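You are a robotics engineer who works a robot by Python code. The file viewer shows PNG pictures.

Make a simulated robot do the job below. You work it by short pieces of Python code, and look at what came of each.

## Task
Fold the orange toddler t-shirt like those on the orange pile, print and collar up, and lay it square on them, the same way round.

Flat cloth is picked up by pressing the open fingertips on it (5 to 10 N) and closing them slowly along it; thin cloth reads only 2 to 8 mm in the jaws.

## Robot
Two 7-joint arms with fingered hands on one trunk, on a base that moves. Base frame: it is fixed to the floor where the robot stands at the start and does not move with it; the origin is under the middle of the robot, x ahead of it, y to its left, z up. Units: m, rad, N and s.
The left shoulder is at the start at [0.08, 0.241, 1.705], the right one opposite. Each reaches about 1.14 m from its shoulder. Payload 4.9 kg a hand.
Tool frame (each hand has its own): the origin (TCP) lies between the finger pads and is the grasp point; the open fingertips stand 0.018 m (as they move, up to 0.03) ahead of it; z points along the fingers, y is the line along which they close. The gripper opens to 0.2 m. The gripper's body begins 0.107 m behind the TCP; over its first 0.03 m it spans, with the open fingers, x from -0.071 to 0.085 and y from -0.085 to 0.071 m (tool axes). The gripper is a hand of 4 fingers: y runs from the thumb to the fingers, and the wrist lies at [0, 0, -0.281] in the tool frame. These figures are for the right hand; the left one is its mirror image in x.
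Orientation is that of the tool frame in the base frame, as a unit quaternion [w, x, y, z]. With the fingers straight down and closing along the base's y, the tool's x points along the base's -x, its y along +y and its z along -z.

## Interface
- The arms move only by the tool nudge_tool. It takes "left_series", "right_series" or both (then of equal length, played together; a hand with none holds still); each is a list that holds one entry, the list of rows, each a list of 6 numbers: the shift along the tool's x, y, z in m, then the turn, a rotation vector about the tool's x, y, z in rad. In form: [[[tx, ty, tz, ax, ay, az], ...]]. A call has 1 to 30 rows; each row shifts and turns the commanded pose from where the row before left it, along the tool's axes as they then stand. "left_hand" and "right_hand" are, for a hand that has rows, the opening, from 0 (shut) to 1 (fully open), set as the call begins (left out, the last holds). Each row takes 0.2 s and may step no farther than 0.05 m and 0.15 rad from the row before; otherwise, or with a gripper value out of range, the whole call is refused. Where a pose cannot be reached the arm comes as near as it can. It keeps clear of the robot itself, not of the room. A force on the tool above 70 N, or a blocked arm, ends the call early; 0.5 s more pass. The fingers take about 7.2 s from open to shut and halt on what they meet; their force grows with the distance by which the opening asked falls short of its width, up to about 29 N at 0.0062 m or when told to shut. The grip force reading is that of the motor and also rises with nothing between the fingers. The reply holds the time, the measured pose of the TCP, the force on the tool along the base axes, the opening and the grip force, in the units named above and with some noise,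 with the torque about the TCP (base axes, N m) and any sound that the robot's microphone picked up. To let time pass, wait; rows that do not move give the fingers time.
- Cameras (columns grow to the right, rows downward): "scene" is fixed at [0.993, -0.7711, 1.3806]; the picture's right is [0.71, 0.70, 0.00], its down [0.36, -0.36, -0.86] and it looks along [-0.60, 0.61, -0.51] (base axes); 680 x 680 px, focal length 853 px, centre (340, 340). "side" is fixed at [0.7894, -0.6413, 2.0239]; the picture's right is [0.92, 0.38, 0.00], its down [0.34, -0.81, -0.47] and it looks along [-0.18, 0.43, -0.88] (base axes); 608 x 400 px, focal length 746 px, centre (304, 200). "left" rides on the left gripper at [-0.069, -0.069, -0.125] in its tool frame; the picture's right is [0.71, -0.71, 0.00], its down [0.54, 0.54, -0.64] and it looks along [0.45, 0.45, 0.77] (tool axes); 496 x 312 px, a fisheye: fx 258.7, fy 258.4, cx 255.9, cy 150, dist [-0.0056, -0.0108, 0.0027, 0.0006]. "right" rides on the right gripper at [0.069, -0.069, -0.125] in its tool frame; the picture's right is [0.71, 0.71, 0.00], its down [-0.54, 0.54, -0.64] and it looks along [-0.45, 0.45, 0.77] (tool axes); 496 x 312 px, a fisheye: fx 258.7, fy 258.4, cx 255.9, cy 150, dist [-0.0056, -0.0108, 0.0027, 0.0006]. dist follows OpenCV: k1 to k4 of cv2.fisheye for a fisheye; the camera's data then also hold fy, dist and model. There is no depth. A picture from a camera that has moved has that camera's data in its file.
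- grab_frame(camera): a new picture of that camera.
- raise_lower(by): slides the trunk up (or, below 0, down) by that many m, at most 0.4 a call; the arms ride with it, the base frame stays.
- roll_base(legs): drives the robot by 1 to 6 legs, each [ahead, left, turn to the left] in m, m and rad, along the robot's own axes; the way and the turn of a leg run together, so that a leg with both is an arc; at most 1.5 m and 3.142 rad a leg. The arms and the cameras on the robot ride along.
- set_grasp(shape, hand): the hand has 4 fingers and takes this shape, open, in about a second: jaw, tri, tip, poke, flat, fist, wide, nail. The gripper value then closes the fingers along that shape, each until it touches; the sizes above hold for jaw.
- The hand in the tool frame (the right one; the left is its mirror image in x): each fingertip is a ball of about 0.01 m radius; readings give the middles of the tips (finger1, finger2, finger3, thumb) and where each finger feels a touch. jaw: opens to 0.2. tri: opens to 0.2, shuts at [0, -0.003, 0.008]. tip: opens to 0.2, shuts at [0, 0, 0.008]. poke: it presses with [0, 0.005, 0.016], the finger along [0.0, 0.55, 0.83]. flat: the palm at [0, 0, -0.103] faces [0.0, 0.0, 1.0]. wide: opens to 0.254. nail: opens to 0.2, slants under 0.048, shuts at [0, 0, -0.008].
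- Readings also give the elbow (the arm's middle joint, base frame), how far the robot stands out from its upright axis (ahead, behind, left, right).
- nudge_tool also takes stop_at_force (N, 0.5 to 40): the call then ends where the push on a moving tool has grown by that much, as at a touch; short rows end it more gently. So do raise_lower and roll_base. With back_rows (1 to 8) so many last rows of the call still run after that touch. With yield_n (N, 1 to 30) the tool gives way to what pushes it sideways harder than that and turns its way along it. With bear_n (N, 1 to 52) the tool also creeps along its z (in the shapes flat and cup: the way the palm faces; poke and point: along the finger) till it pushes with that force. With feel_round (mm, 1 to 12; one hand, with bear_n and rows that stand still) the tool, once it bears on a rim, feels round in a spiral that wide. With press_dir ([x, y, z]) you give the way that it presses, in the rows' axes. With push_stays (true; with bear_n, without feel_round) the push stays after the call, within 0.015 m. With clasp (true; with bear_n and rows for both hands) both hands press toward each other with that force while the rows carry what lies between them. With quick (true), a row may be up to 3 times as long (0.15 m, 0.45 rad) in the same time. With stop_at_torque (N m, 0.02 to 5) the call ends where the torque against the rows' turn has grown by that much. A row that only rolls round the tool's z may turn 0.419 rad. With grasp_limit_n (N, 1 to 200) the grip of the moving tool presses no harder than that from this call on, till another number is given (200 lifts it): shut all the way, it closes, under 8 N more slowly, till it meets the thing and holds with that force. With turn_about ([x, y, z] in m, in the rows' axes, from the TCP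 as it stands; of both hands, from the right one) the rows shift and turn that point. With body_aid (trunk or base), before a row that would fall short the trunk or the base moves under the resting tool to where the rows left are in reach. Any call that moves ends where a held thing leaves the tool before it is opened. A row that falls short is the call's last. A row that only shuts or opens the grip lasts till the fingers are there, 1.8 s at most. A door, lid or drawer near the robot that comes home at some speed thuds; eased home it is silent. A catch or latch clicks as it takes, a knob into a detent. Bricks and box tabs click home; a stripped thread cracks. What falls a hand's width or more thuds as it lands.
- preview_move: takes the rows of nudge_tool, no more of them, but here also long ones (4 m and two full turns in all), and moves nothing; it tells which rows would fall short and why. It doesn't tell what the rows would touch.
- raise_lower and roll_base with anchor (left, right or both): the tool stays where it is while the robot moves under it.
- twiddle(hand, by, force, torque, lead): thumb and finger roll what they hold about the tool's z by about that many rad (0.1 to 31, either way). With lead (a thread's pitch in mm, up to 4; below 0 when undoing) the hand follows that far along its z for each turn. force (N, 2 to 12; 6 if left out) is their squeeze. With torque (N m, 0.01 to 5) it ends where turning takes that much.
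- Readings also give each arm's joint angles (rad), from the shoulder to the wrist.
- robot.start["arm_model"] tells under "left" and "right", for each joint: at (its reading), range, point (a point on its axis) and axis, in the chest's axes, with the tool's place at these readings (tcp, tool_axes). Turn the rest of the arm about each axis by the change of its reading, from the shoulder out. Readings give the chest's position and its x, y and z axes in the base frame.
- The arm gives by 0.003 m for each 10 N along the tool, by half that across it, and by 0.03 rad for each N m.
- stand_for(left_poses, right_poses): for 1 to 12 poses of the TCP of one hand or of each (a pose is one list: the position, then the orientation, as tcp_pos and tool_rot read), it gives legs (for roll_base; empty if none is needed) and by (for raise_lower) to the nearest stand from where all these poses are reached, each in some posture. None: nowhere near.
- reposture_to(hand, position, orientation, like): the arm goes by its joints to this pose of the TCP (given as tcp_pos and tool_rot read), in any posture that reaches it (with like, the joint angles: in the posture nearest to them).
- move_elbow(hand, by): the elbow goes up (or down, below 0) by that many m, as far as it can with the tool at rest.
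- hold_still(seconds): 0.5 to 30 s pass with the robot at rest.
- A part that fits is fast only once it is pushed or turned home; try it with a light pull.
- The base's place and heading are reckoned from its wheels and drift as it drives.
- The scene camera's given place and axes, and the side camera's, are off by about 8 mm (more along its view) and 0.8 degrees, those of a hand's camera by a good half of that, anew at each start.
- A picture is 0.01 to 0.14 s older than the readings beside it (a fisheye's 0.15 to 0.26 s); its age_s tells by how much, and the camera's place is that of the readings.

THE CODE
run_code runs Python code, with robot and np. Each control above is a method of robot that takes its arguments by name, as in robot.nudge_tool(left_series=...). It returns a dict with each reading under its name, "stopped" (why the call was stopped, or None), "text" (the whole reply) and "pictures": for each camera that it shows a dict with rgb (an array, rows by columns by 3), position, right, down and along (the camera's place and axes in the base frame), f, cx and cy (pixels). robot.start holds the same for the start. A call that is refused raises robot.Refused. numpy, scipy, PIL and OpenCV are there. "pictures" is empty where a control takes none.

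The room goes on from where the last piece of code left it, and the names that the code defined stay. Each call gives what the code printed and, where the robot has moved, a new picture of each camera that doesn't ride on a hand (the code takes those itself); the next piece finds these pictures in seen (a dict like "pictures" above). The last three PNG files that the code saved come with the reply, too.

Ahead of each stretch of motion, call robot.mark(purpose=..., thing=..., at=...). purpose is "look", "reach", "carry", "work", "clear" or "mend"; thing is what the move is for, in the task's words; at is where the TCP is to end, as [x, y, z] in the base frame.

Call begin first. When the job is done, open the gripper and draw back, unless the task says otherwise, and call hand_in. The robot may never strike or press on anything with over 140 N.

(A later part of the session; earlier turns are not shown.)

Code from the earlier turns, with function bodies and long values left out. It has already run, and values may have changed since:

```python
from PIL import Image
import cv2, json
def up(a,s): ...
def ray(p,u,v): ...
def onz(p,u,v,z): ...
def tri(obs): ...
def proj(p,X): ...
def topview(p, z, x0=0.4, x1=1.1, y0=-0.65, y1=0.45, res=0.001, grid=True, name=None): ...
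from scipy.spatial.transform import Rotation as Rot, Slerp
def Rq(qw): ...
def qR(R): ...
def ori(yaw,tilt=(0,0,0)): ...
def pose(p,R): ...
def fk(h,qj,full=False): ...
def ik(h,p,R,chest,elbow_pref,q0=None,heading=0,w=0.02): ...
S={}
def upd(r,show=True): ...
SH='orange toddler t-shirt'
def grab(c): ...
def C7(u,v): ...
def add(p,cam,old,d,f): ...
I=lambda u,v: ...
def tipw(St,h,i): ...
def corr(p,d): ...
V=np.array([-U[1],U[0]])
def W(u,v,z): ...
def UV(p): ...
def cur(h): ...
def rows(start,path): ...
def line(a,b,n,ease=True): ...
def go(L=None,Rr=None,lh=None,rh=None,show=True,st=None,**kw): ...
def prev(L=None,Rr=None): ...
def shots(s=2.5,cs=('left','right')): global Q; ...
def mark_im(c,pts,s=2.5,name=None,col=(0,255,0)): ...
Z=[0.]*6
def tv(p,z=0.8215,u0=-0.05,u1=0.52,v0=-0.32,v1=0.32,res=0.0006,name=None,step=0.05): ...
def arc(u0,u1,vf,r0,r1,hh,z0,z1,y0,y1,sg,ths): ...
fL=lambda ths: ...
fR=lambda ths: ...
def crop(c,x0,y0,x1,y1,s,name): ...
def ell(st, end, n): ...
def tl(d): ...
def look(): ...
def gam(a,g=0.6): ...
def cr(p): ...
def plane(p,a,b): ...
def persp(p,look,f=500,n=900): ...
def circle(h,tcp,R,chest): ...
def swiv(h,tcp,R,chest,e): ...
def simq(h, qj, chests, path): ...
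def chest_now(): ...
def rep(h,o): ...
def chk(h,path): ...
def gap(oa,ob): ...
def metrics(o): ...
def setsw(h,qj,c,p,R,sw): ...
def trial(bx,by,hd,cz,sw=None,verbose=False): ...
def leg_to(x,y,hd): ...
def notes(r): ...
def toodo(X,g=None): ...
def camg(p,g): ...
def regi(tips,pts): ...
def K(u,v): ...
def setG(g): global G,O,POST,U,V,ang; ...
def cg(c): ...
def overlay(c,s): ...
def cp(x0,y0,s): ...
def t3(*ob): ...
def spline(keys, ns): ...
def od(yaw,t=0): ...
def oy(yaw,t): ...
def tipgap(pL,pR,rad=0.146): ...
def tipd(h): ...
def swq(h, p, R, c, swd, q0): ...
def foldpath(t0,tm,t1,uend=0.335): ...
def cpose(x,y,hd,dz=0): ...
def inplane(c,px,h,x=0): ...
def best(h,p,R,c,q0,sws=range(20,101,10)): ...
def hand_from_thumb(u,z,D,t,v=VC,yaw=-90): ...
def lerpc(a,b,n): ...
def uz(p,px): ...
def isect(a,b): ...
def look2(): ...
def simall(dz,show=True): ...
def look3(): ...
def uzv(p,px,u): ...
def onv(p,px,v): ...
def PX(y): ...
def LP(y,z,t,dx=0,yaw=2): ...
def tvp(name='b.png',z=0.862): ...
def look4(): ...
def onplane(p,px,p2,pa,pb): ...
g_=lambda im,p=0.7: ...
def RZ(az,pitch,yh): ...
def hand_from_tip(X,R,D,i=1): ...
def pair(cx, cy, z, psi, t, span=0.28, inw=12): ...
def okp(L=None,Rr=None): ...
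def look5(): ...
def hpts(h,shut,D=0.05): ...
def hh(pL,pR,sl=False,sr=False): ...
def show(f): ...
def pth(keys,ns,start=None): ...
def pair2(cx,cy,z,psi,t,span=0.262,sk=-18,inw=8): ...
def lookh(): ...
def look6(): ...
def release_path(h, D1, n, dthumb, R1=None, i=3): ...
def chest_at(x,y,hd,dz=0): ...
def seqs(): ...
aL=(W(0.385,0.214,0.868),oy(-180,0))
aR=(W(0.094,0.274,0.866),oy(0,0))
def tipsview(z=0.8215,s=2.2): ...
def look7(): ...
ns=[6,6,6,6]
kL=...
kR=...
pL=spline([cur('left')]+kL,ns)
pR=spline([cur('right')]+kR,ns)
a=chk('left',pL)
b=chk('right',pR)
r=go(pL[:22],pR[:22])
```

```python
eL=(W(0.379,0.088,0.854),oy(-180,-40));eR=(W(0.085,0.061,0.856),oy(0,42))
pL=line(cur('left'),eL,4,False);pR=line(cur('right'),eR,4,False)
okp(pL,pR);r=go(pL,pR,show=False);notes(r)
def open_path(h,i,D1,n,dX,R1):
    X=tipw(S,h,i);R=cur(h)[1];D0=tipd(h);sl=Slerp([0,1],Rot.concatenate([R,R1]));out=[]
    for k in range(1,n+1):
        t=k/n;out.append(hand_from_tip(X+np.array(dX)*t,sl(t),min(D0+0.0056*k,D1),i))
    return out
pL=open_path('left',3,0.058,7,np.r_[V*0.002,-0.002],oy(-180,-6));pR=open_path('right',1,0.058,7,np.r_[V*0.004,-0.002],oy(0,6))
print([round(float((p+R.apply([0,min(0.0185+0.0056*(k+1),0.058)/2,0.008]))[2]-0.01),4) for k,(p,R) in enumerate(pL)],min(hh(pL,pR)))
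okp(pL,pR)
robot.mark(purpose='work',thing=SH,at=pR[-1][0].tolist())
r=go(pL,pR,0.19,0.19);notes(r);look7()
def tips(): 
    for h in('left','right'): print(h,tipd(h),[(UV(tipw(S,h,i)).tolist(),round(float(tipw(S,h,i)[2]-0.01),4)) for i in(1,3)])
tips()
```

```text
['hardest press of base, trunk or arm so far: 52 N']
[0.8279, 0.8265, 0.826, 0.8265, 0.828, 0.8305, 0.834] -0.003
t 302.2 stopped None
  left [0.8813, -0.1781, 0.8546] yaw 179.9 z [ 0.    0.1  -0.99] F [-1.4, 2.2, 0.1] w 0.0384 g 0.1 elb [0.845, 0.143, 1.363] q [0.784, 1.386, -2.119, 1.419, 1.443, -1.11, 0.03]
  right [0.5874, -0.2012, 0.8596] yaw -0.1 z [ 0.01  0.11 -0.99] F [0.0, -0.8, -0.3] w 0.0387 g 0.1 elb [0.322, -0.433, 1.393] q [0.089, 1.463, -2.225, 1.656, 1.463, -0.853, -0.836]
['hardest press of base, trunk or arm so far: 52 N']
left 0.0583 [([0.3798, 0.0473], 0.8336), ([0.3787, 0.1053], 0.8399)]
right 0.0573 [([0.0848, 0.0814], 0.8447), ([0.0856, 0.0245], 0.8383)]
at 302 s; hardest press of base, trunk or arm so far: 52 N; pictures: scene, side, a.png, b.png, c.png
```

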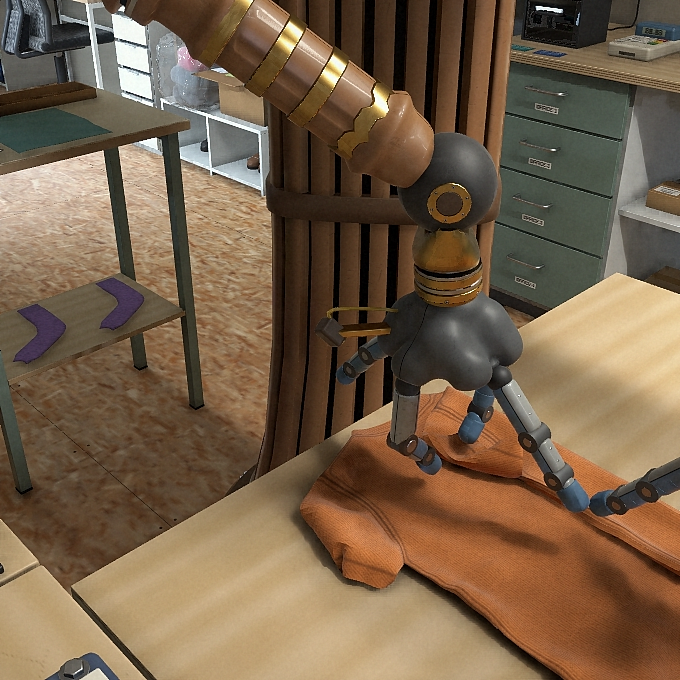

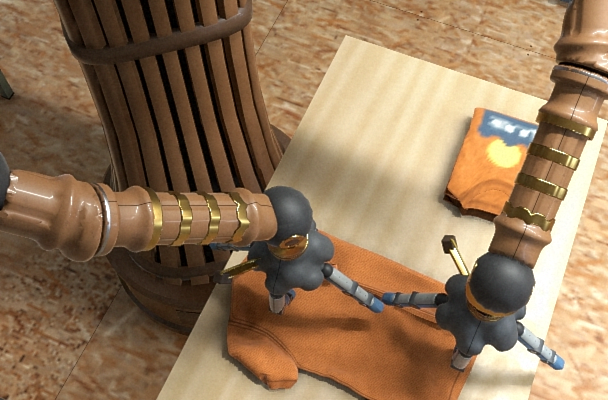

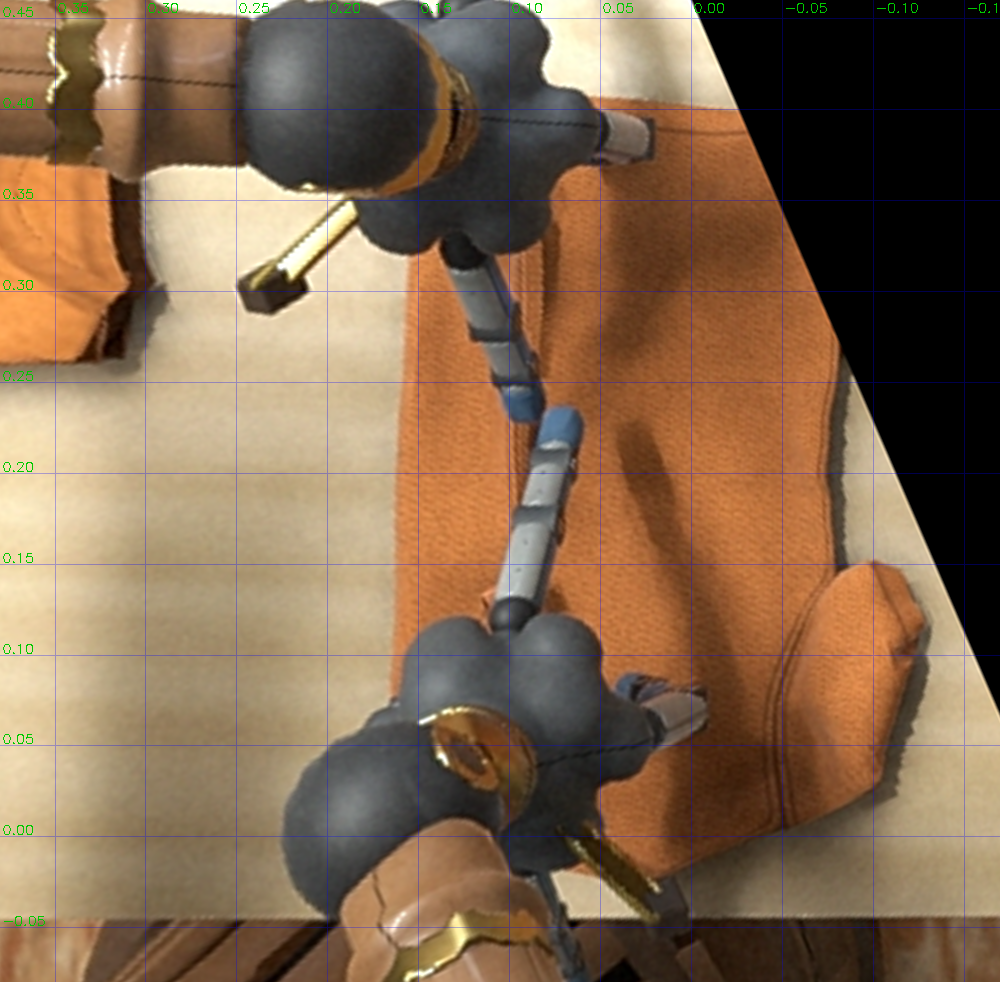

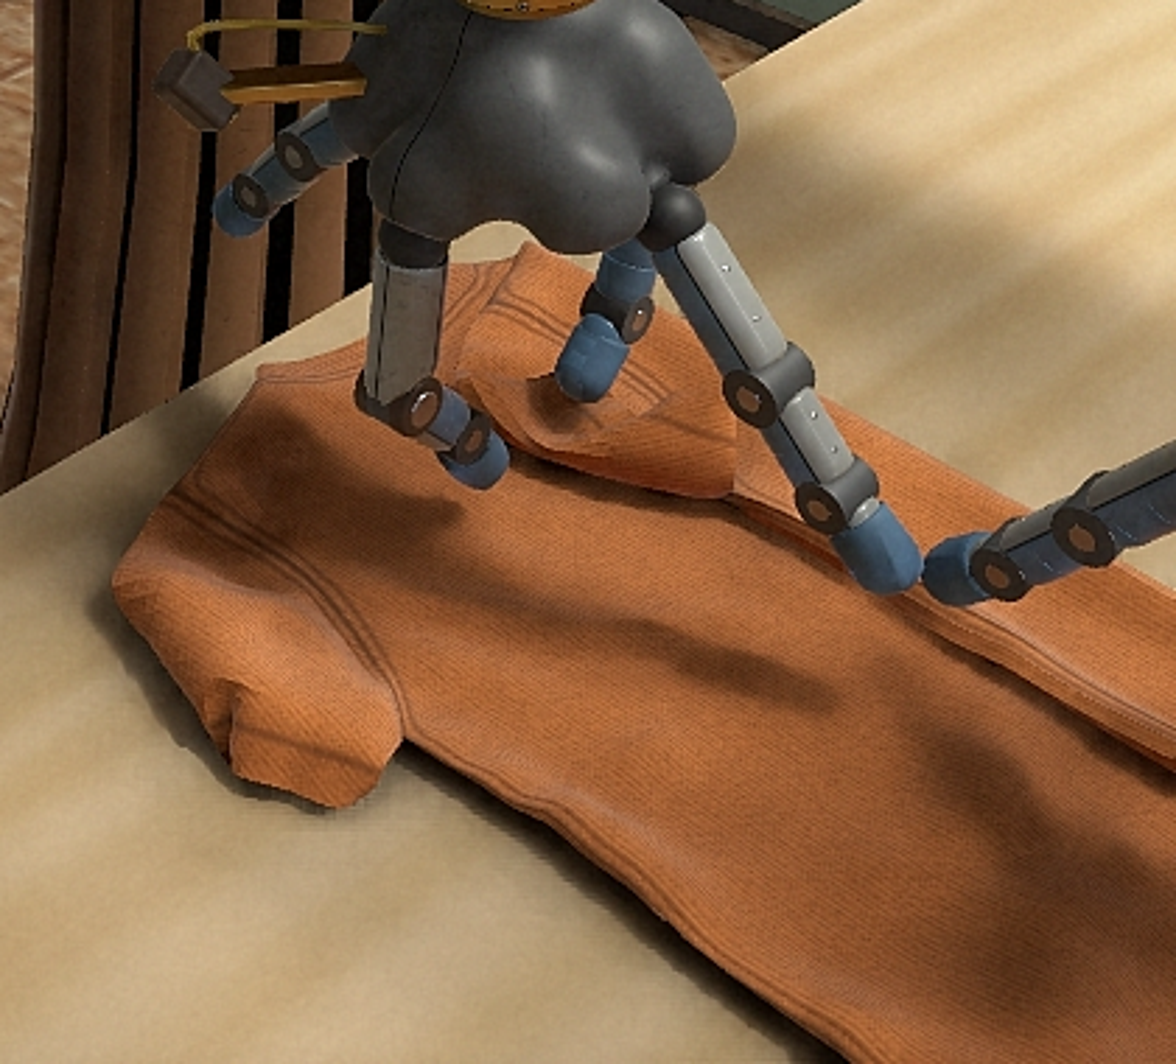

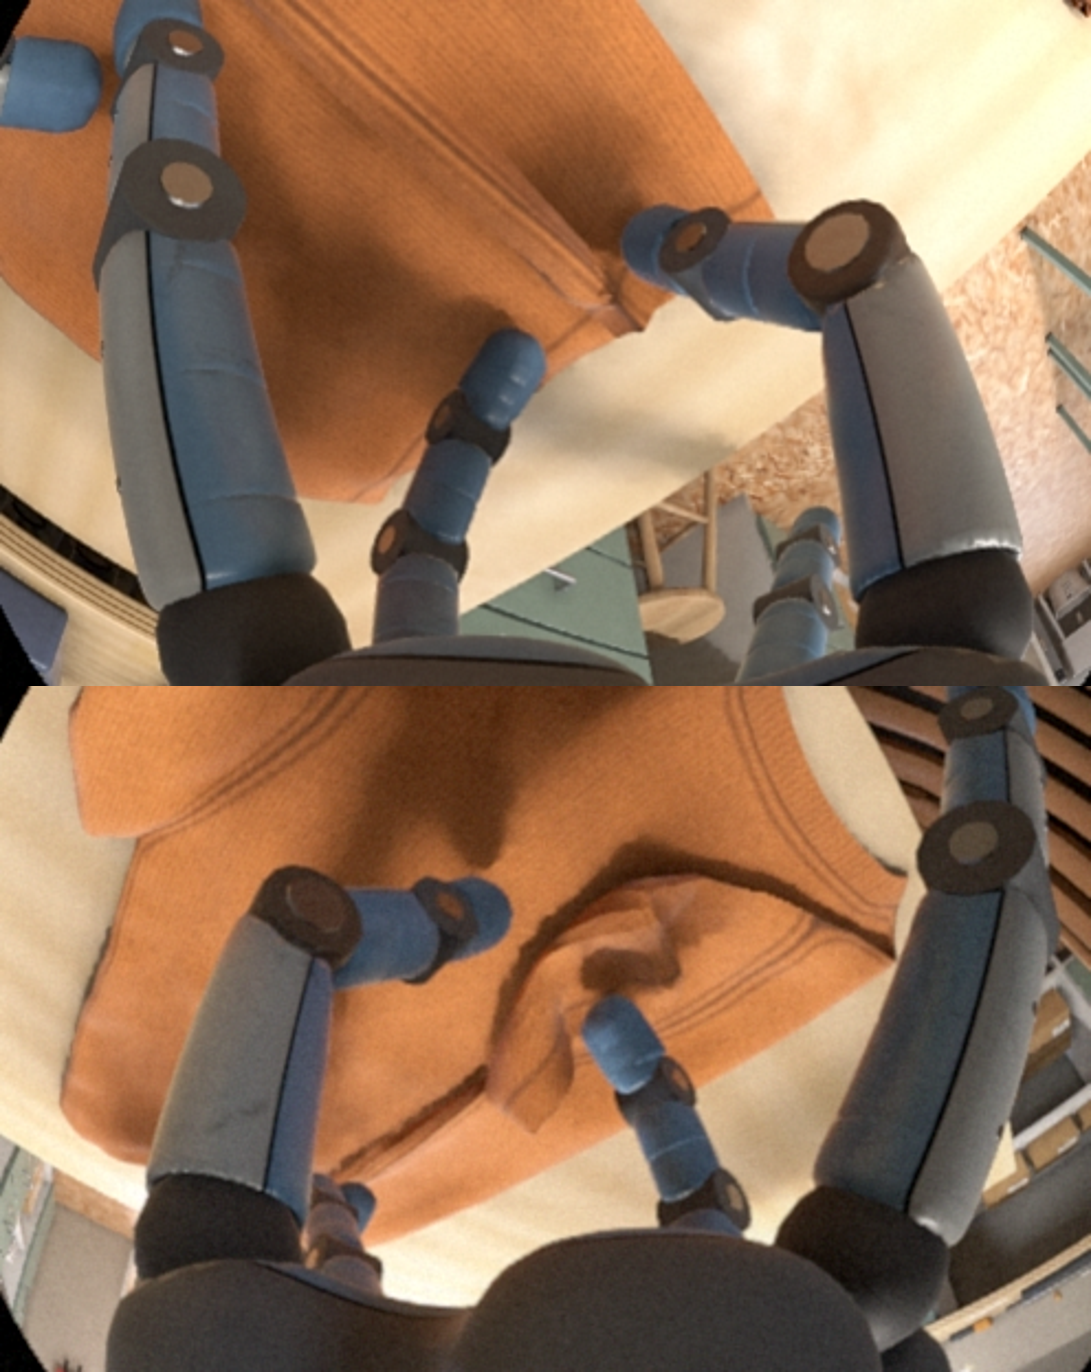

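```python
B7=cp(260,300,2.8);K7=cp(0,0,2.2)
def KR(u,v): return K7(u,v-686)
print('low corner',t3((Q['right'],*KR(530,1130)),(Q['scene'],*B7(738,395))))
print('outer corner',t3((Q['right'],*KR(680,972)),(Q['scene'],*B7(535,378))))
print('pit',t3((Q['right'],*KR(487,1070)),(Q['scene'],*B7(730,495))))
for nm,p in [('outer corner',(680,972)),('crest top',(690,880)),('crest mid',(545,935)),('cuff mid',(572,1040))]: print(nm,UV(onz(Q['right'],*KR(*p),0.836)))
for nm,p in [('seam',(520,215)),('crest',(490,240)),('fold',(700,100)),('corner',(640,330))]: print(nm,UV(onz(Q['left'],*K7(*p),0.832)))
up(g_(Q['right']['rgb'][60:230,190:370],0.8),6).save('a.png');crop('scene',400,390,540,490,8,'b.png')
```

```text
low corner (array([0.1388, 0.0971, 0.8621]), [0.0031, 0.0031])
outer corner (array([0.0574, 0.0909, 0.8355]), [0.0027, 0.0027])
pit (array([0.1494, 0.083 , 0.8317]), [0.0026, 0.0026])
outer corner [0.0582 0.094 ]
crest top [0.0326 0.0656]
crest mid [0.0792 0.0473]
cuff mid [0.1081 0.09  ]
seam [0.3524 0.0821]
crest [0.3512 0.0701]
fold [0.364  0.1424]
corner [0.4101 0.0785]
at 302 s; hardest press of base, trunk or arm so far: 52 N; pictures: a.png, b.png
```

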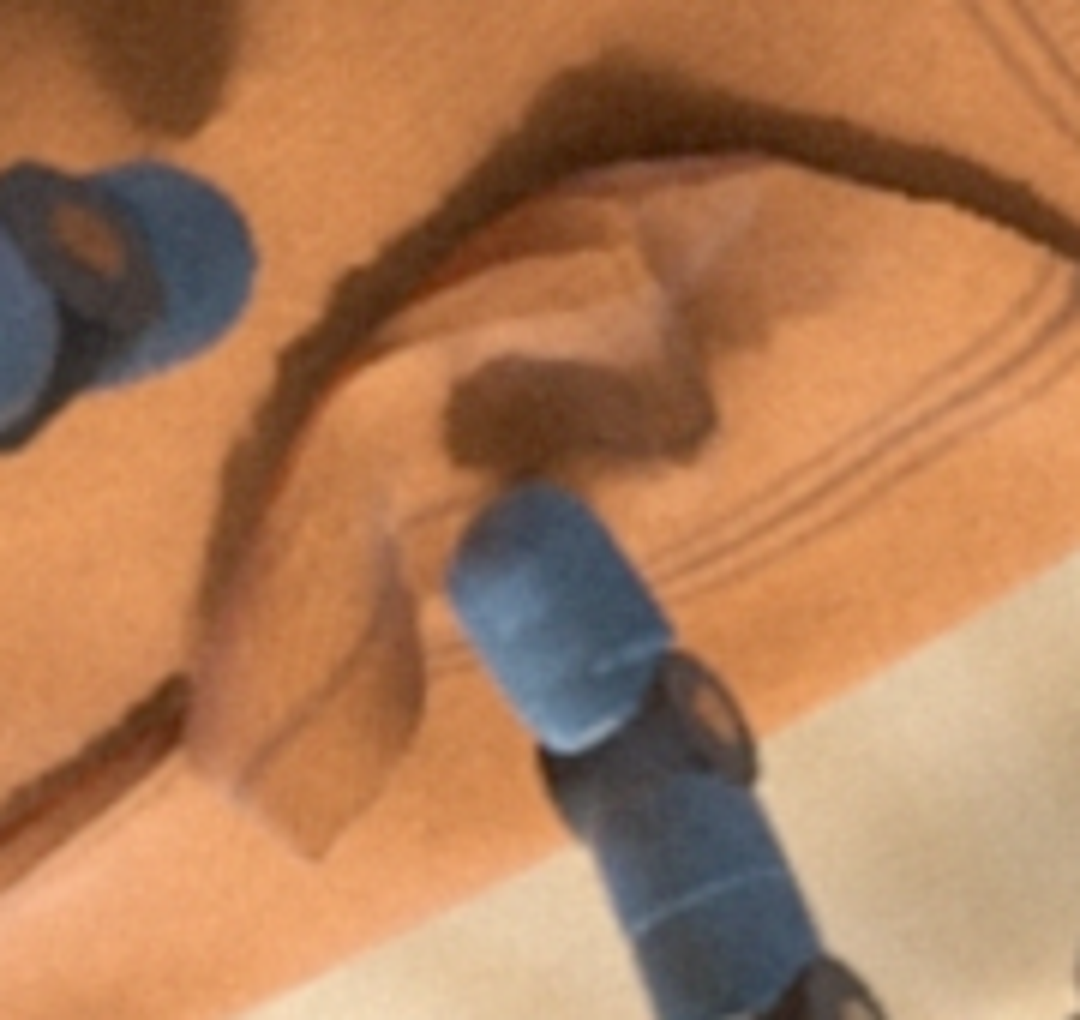

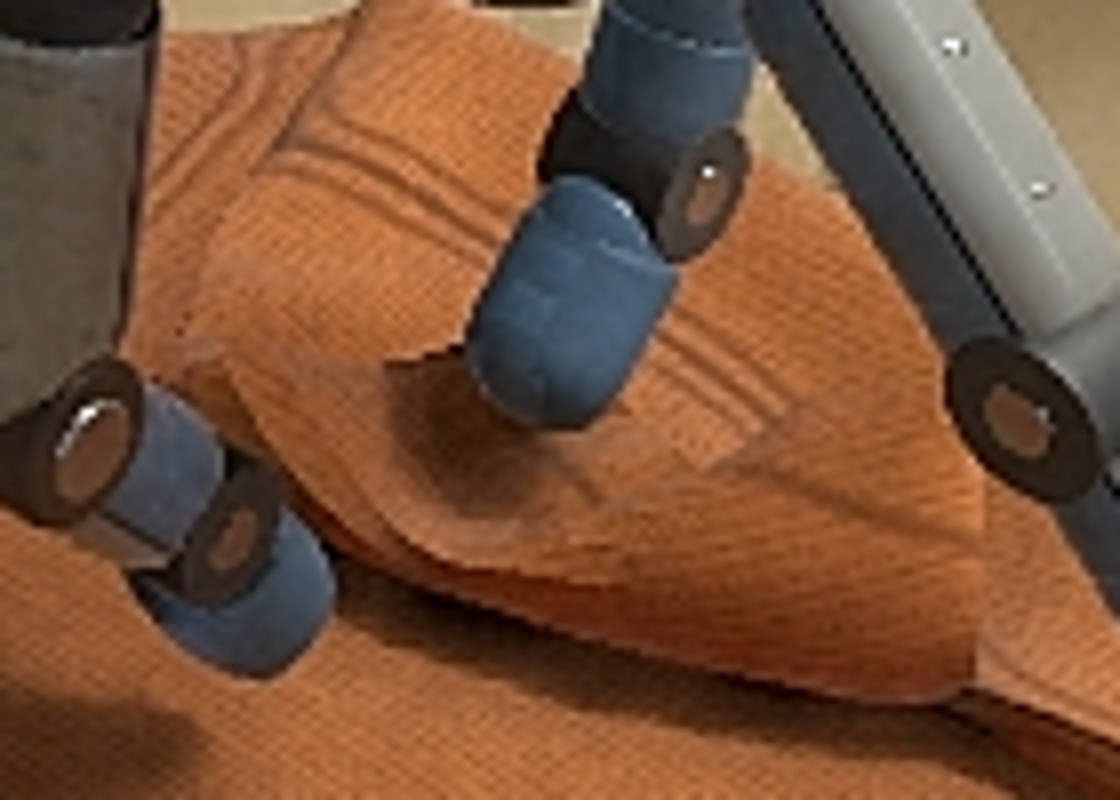

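```python
def tipk(h,i,u,v,zb,R,D=0.058): return hand_from_tip(W(u,v,zb+0.01),R,D,i)
kR=[cur('right'),tipk('right',1,0.079,0.079,0.8312,oy(0,-5)),tipk('right',1,0.086,0.045,0.8295,oy(0,-8)),tipk('right',1,0.094,0.004,0.8285,oy(0,-8))]
kL=[cur('left'),tipk('left',3,0.384,0.104,0.8310,oy(-180,5)),tipk('left',3,0.386,0.085,0.8297,oy(-180,8)),tipk('left',3,0.386,0.062,0.8292,oy(-180,8))]
pR=spline(kR,[4,5,6]);pL=spline(kL,[4,5,6])
print(hh(pL,pR));chk('right',pR);okp(pL,pR)
robot.mark(purpose='work',thing=SH,at=pR[-1][0].tolist())
r=go(pL,pR);notes(r);look7();tips()
```

```text
[-0.001, 0.0, 0.001, 0.002, 0.003, 0.006, 0.009, 0.012, 0.015, 0.018, 0.02, 0.023, 0.026, 0.029, 0.032]
right end q [ 0.02  1.51 -2.32  1.59  1.34 -0.93 -0.73] elbow [ 0.35  -0.415  1.411] post 0.222 min y -0.433 min z 1.392 |j6| 0.95 j4 1.59..1.68 j1 -0.03..0.09 j3 2.32 j7 0.85 err 0.000
t 306.4 stopped None
  left [0.8879, -0.2203, 0.852] yaw 179.9 z [-0.   -0.14 -0.99] F [-1.7, 0.5, -0.5] w 0.0384 g 0.1 elb [0.845, 0.18, 1.342] q [0.873, 1.33, -2.065, 1.454, 1.354, -0.918, 0.007]
  right [0.5958, -0.2771, 0.8511] yaw -0.1 z [-0.   -0.14 -0.99] F [-0.9, 0.7, 0.6] w 0.0387 g 0.0 elb [0.324, -0.4289, 1.382] q [0.08, 1.435, -2.215, 1.604, 1.25, -1.044, -0.747]
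['hardest press of base, trunk or arm so far: 52 N']
left 0.0583 [([0.3865, 0.0033], 0.8383), ([0.3854, 0.061], 0.8301)]
right 0.0573 [([0.0933, 0.0034], 0.8289), ([0.0941, -0.0533], 0.8371)]
at 306 s; hardest press of base, trunk or arm so far: 52 N; pictures: scene, side, a.png, b.png, c.png
```

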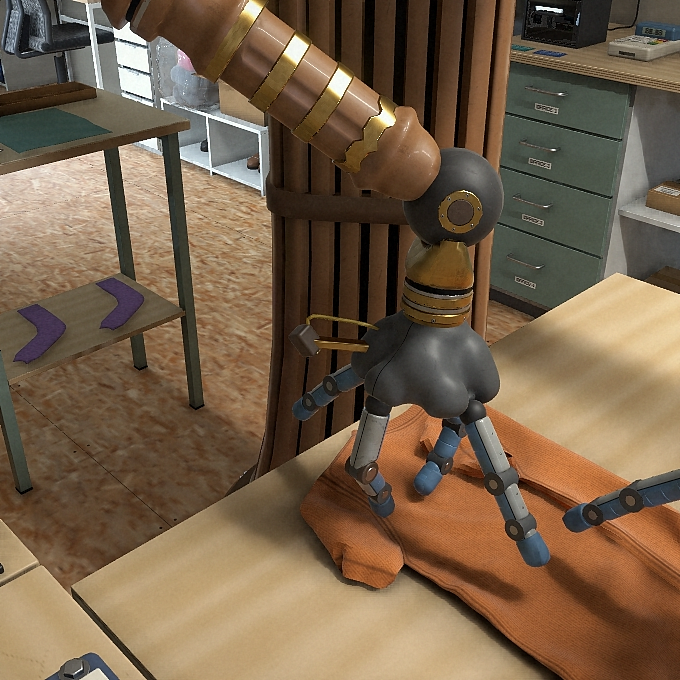

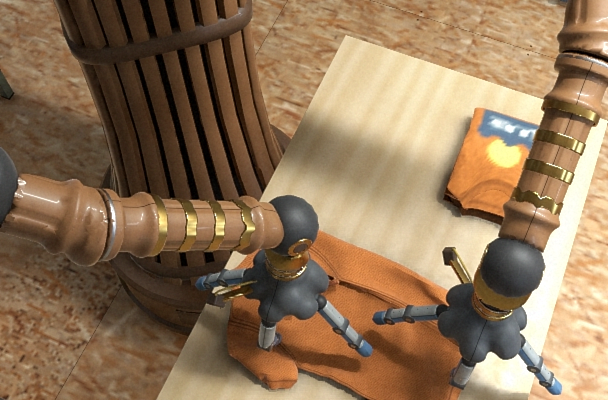

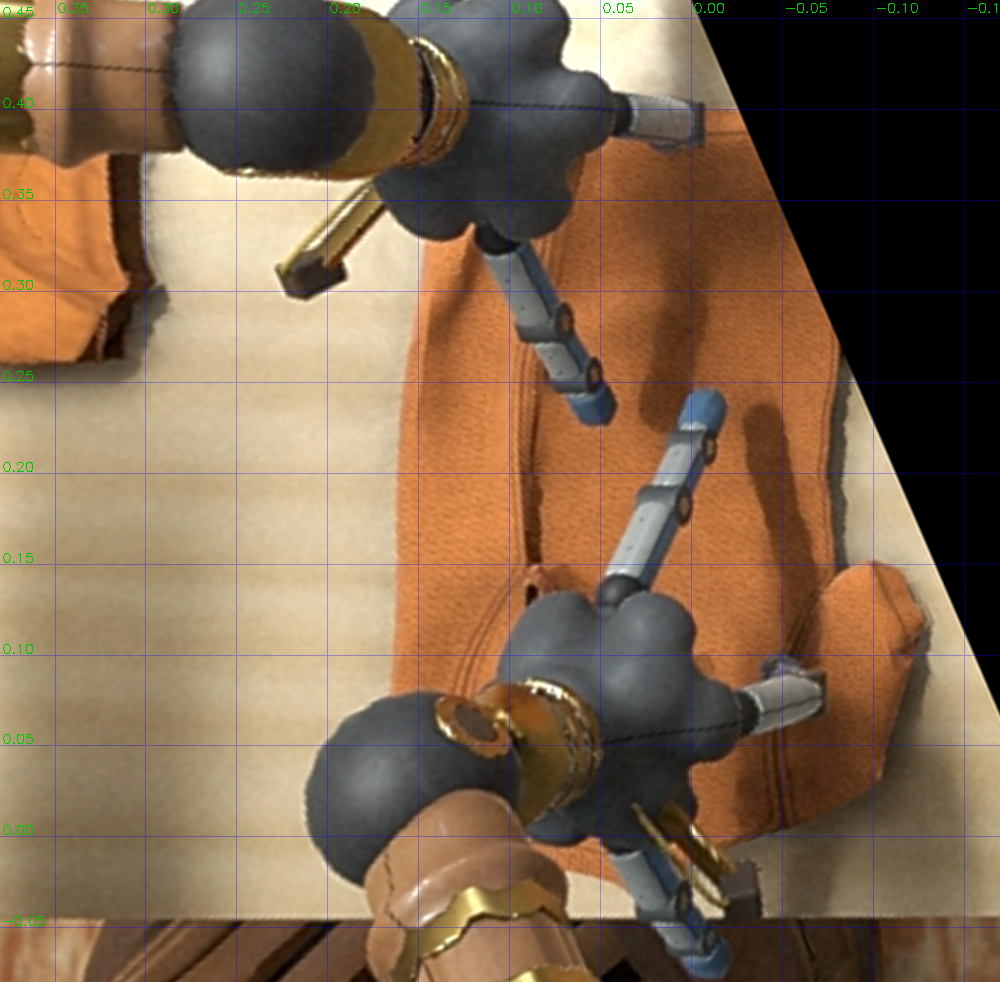

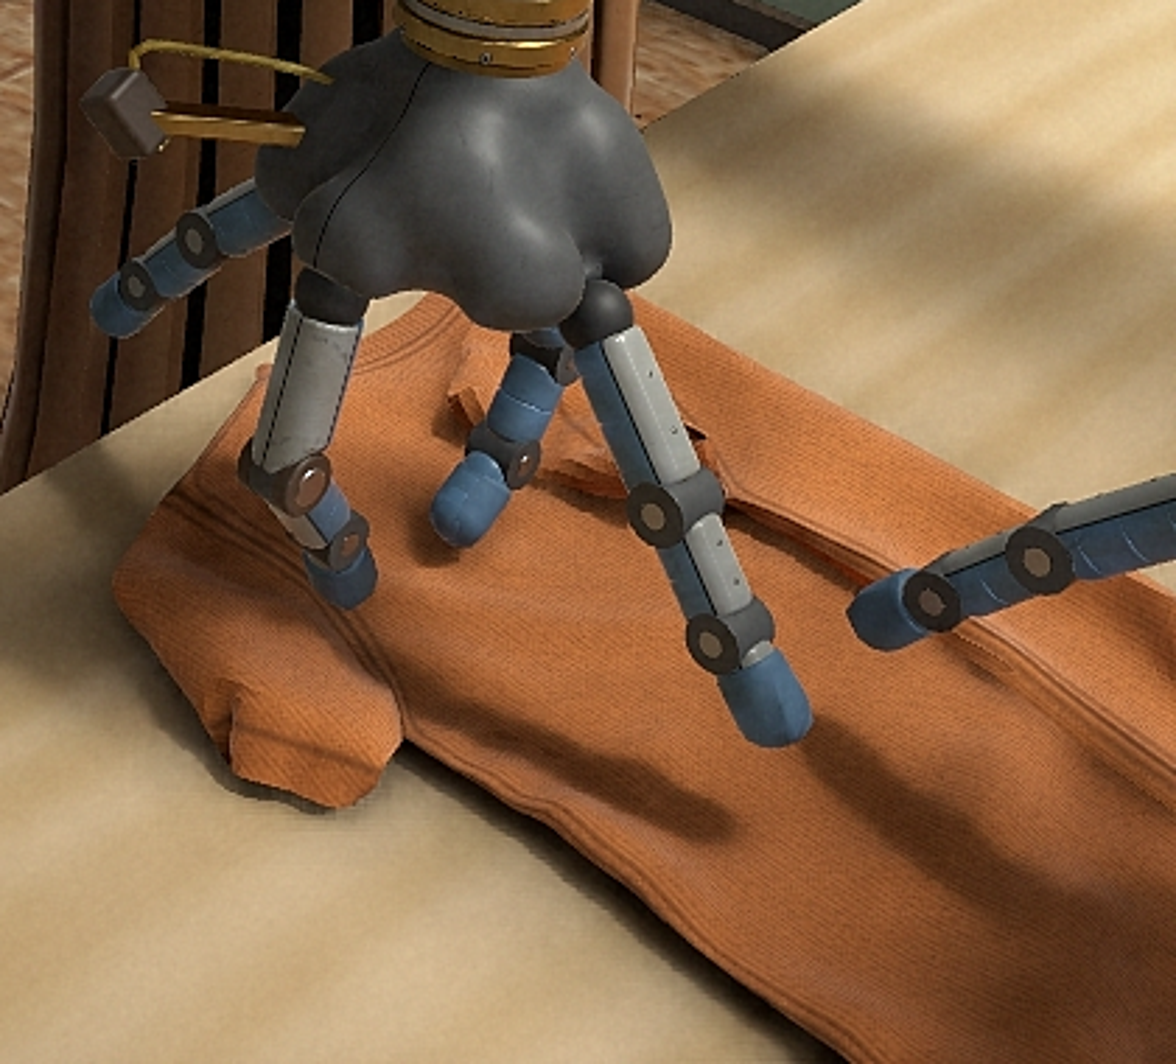

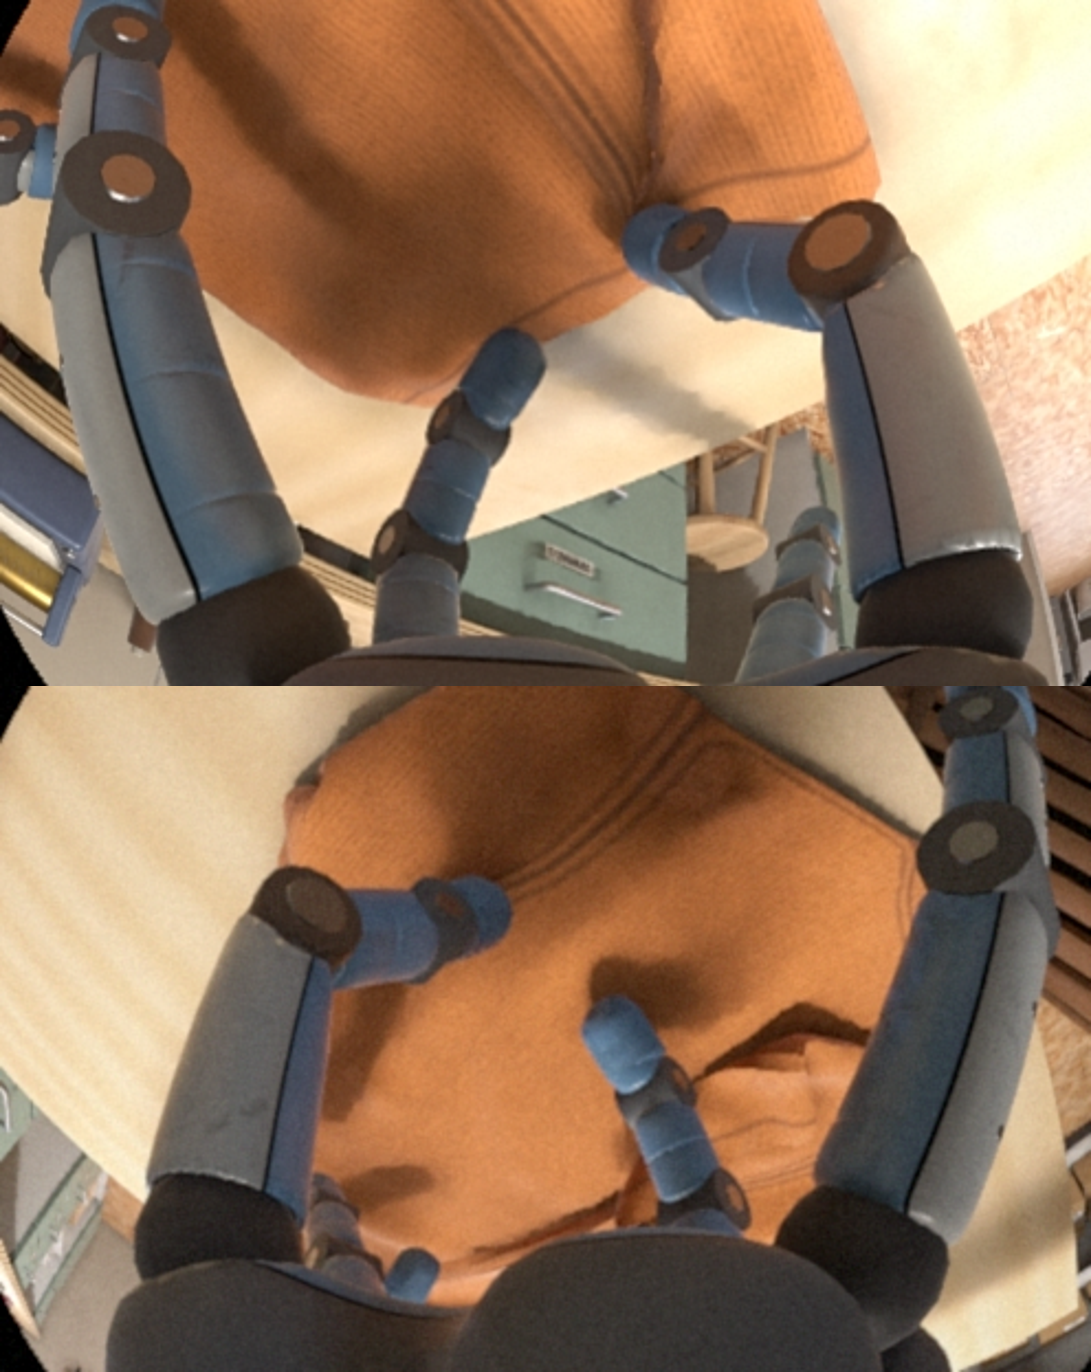

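```python
kL=[cur('left'),(W(0.392,0.036,0.885),oy(-180,6)),(W(0.405,0.0,0.93),oy(-180,2)),(W(0.40,-0.06,0.925),oy(-180,0))]
kR=[cur('right'),tipk('right',1,0.085,0.008,0.850,oy(0,-8)),tipk('right',1,0.085,0.06,0.872,oy(0,-10)),tipk('right',1,0.105,0.128,0.856,oy(0,-14))]
pL=spline(kL,[3,4,6]);pR=spline(kR,[3,4,6])
print(hh(pL,pR));chk('right',pR);chk('left',pL);assert min(hh(pL,pR))>0.012;okp(pL,pR)
robot.mark(purpose='mend',thing=SH,at=pR[-1][0].tolist())
r=go(pL,pR);notes(r);look7();tips()
```

```text
[0.033, 0.033, 0.033, 0.025, 0.014, 0.017, 0.031, 0.046, 0.064, 0.083, 0.103, 0.124, 0.145]
right end q [-0.14  1.44 -2.17  1.66  1.22 -1.21 -0.47] elbow [ 0.399 -0.356  1.386] post 0.220 min y -0.436 min z 1.380 |j6| 1.21 j4 1.59..1.74 j1 -0.14..0.11 j3 2.22 j7 0.76 err 0.000
left end q [ 0.59  1.39 -1.95  1.15  1.56 -1.15 -0.09] elbow [0.828 0.059 1.373] post 0.565 min y 0.059 min z 1.338 |j6| 1.15 j4 1.15..1.46 j1 0.59..0.86 j3 2.07 j7 0.09 err 0.000
t 309.5 stopped None
  left [0.9021, -0.314, 0.9243] yaw 179.9 z [ 0.    0.01 -1.  ] F [-2.4, -0.3, 0.4] w 0.0384 g 0.0 elb [0.826, 0.062, 1.376] q [0.599, 1.4, -1.95, 1.178, 1.545, -1.159, -0.075]
  right [0.6077, -0.1516, 0.8801] yaw -0.2 z [-0.01 -0.24 -0.97] F [-1.3, -0.7, 0.3] w 0.0387 g 0.1 elb [0.396, -0.355, 1.386] q [-0.152, 1.442, -2.166, 1.665, 1.222, -1.218, -0.464]
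['hardest press of base, trunk or arm so far: 52 N']
left 0.0583 [([0.4009, -0.0895], 0.9061), ([0.3998, -0.0312], 0.9067)]
right 0.0573 [([0.1049, 0.1275], 0.8552), ([0.1056, 0.0719], 0.8691)]
at 309 s; hardest press of base, trunk or arm so far: 52 N; pictures: scene, side, a.png, b.png, c.png
```

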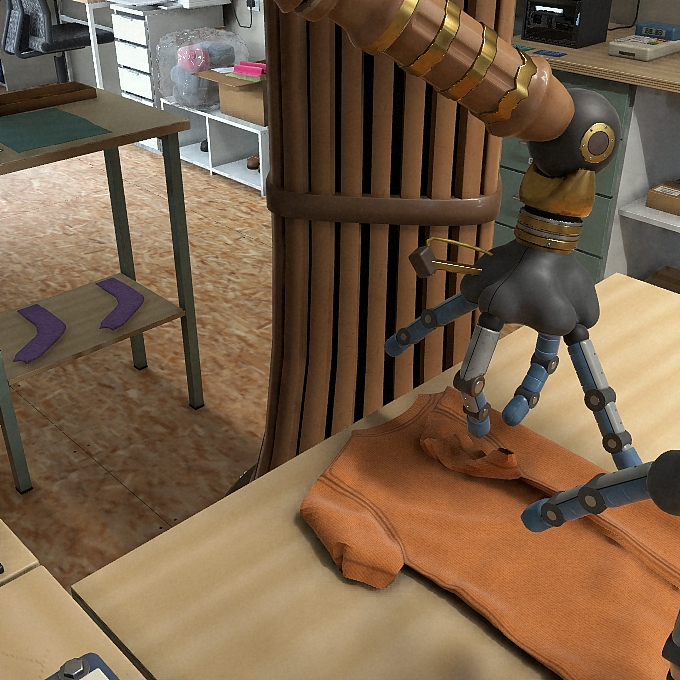

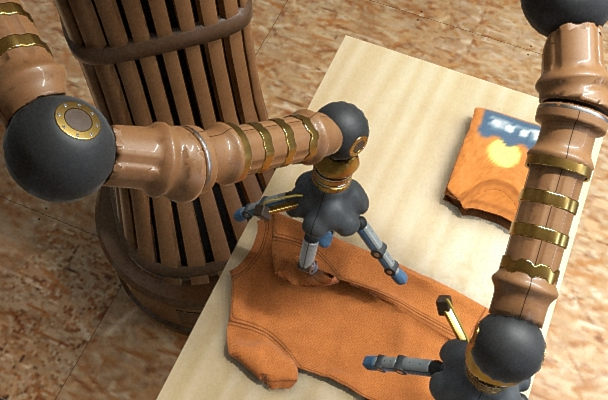

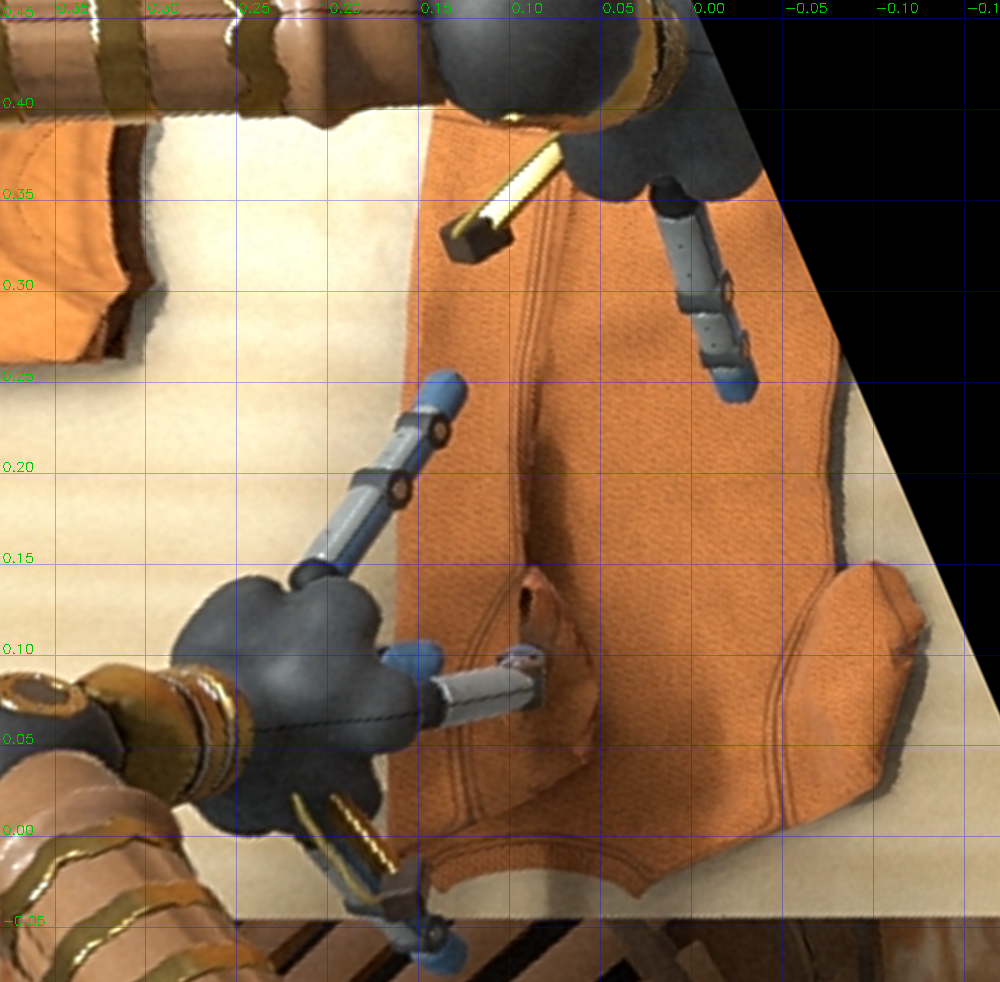

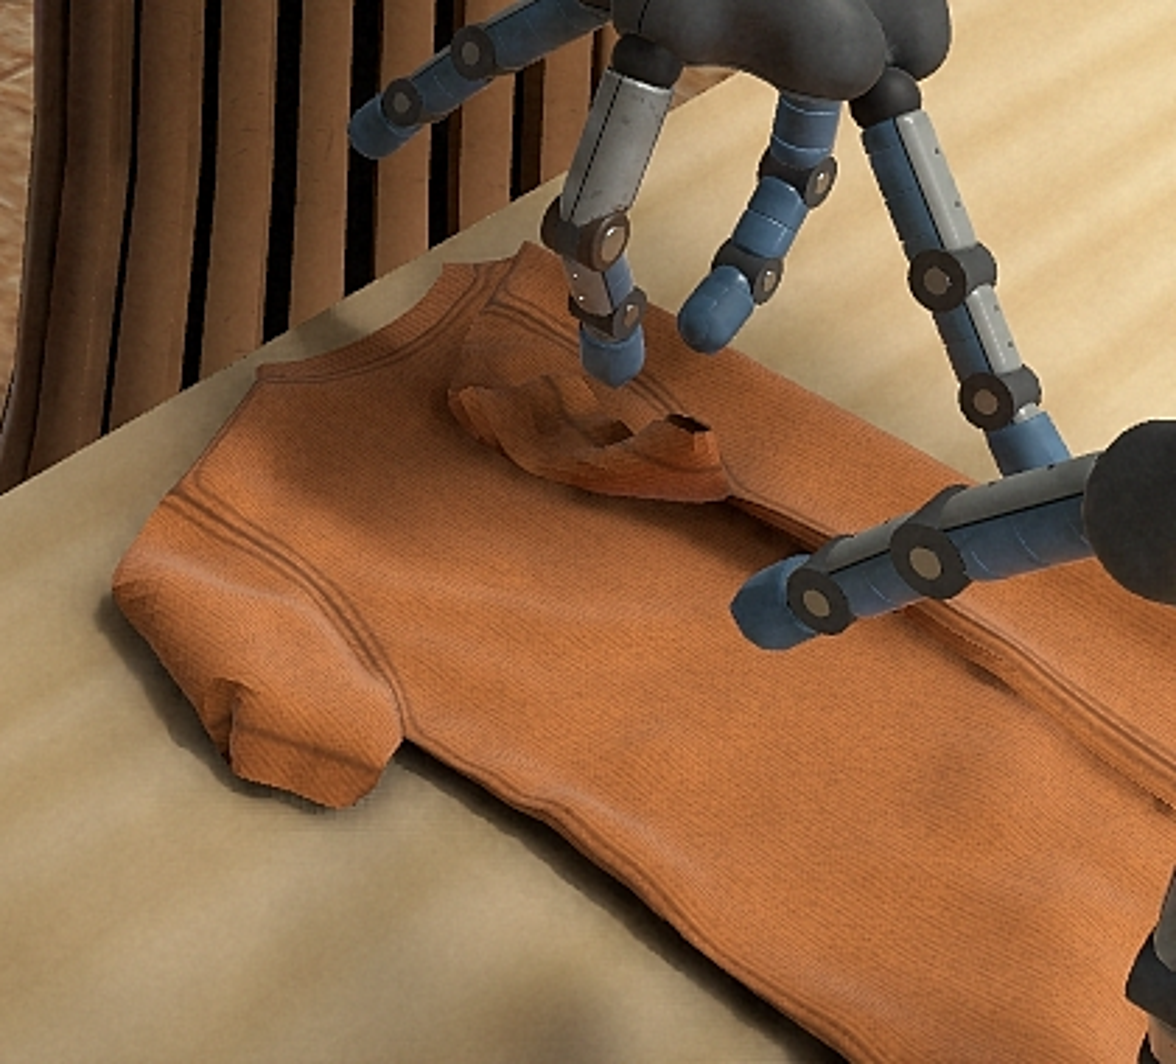

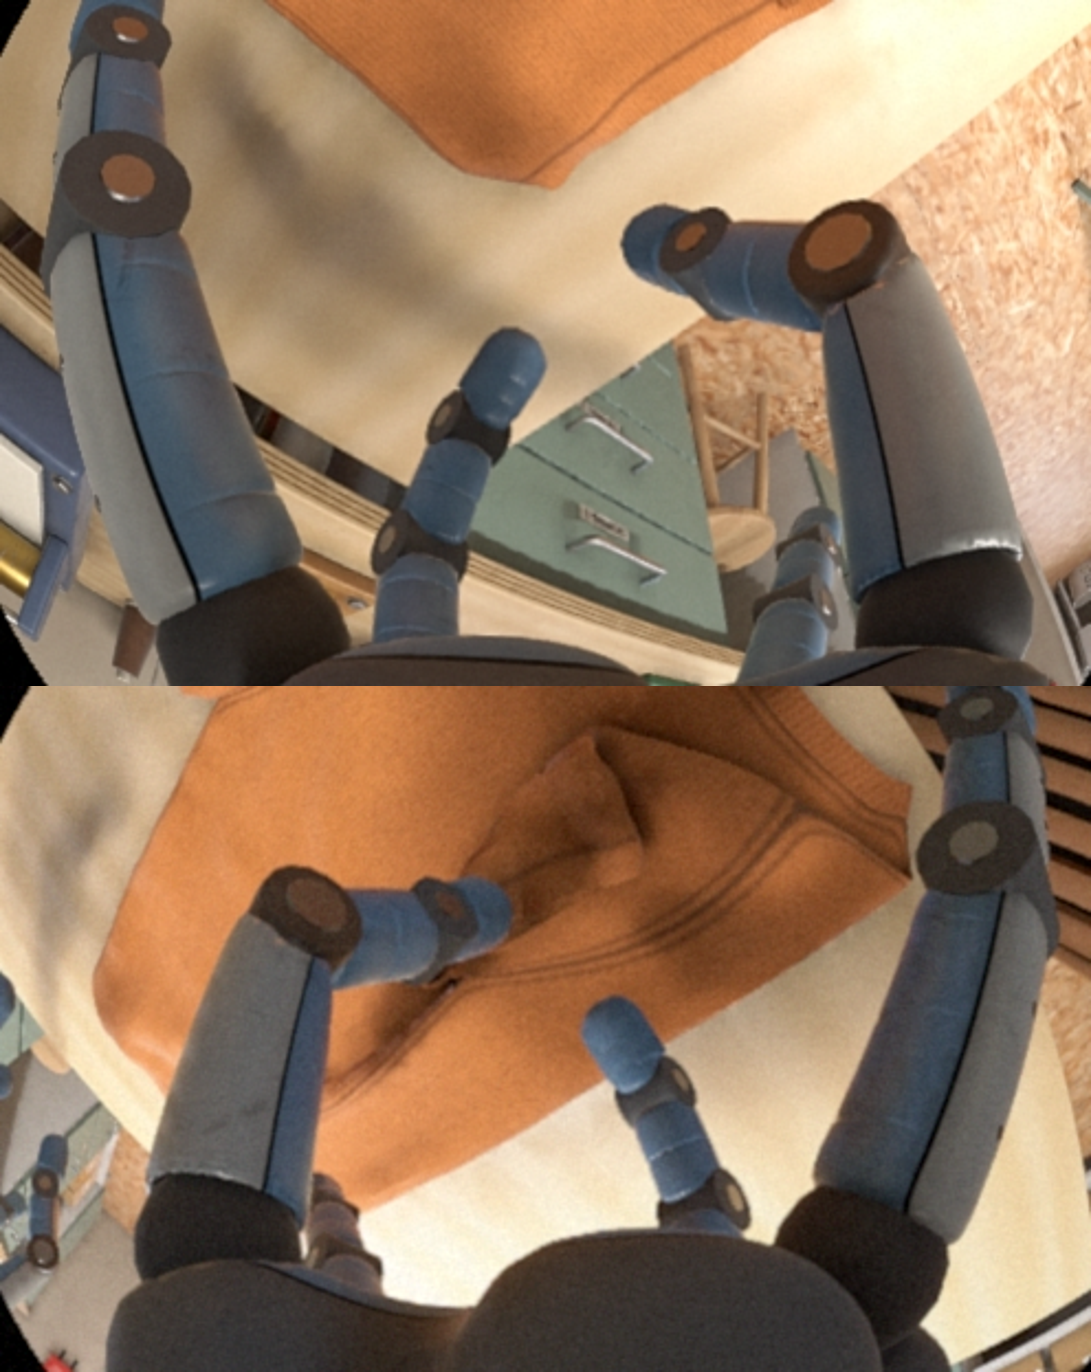

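```python
Rw=oy(0,-22)
kR=[cur('right'),tipk('right',1,0.116,0.112,0.8305,Rw),tipk('right',1,0.112,0.070,0.8295,Rw),tipk('right',1,0.094,0.035,0.8290,Rw),tipk('right',1,0.080,0.008,0.8290,Rw)]
pR=spline(kR,[4,5,5,4])
print(hh([cur('left')]*len(pR),pR));chk('right',pR);okp(None,pR)
robot.mark(purpose='mend',thing=SH,at=pR[-1][0].tolist())
r=go(None,pR);notes(r);look7();tips()
```

```text
[0.146, 0.145, 0.144, 0.141, 0.136, 0.128, 0.119, 0.11, 0.103, 0.096, 0.09, 0.085, 0.08, 0.076, 0.071, 0.067, 0.064, 0.061]
right end q [-0.05  1.46 -2.3   1.66  1.12 -1.19 -0.49] elbow [ 0.371 -0.391  1.393] post 0.243 min y -0.391 min z 1.373 |j6| 1.27 j4 1.57..1.66 j1 -0.24..-0.05 j3 2.30 j7 0.49 err 0.000
t 313.5 stopped None
  left [0.9024, -0.314, 0.9246] yaw 179.9 z [ 0.  0. -1.] F [-2.9, -0.2, 0.7] w 0.0384 g 0.0 elb [0.826, 0.062, 1.379] q [0.599, 1.41, -1.96, 1.182, 1.557, -1.15, -0.075]
  right [0.5826, -0.2682, 0.8577] yaw -0.1 z [ 0.01 -0.37 -0.93] F [0.2, 2.3, -1.2] w 0.0387 g 0.1 elb [0.354, -0.4, 1.378] q [-0.017, 1.431, -2.246, 1.674, 1.075, -1.244, -0.508]
['hardest press of base, trunk or arm so far: 52 N']
left 0.0583 [([0.4012, -0.0895], 0.9065), ([0.4001, -0.0312], 0.9069)]
right 0.0573 [([0.0801, 0.0087], 0.8295), ([0.0809, -0.0446], 0.8506)]
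at 313 s; hardest press of base, trunk or arm so far: 52 N; pictures: scene, side, a.png, b.png, c.png
```

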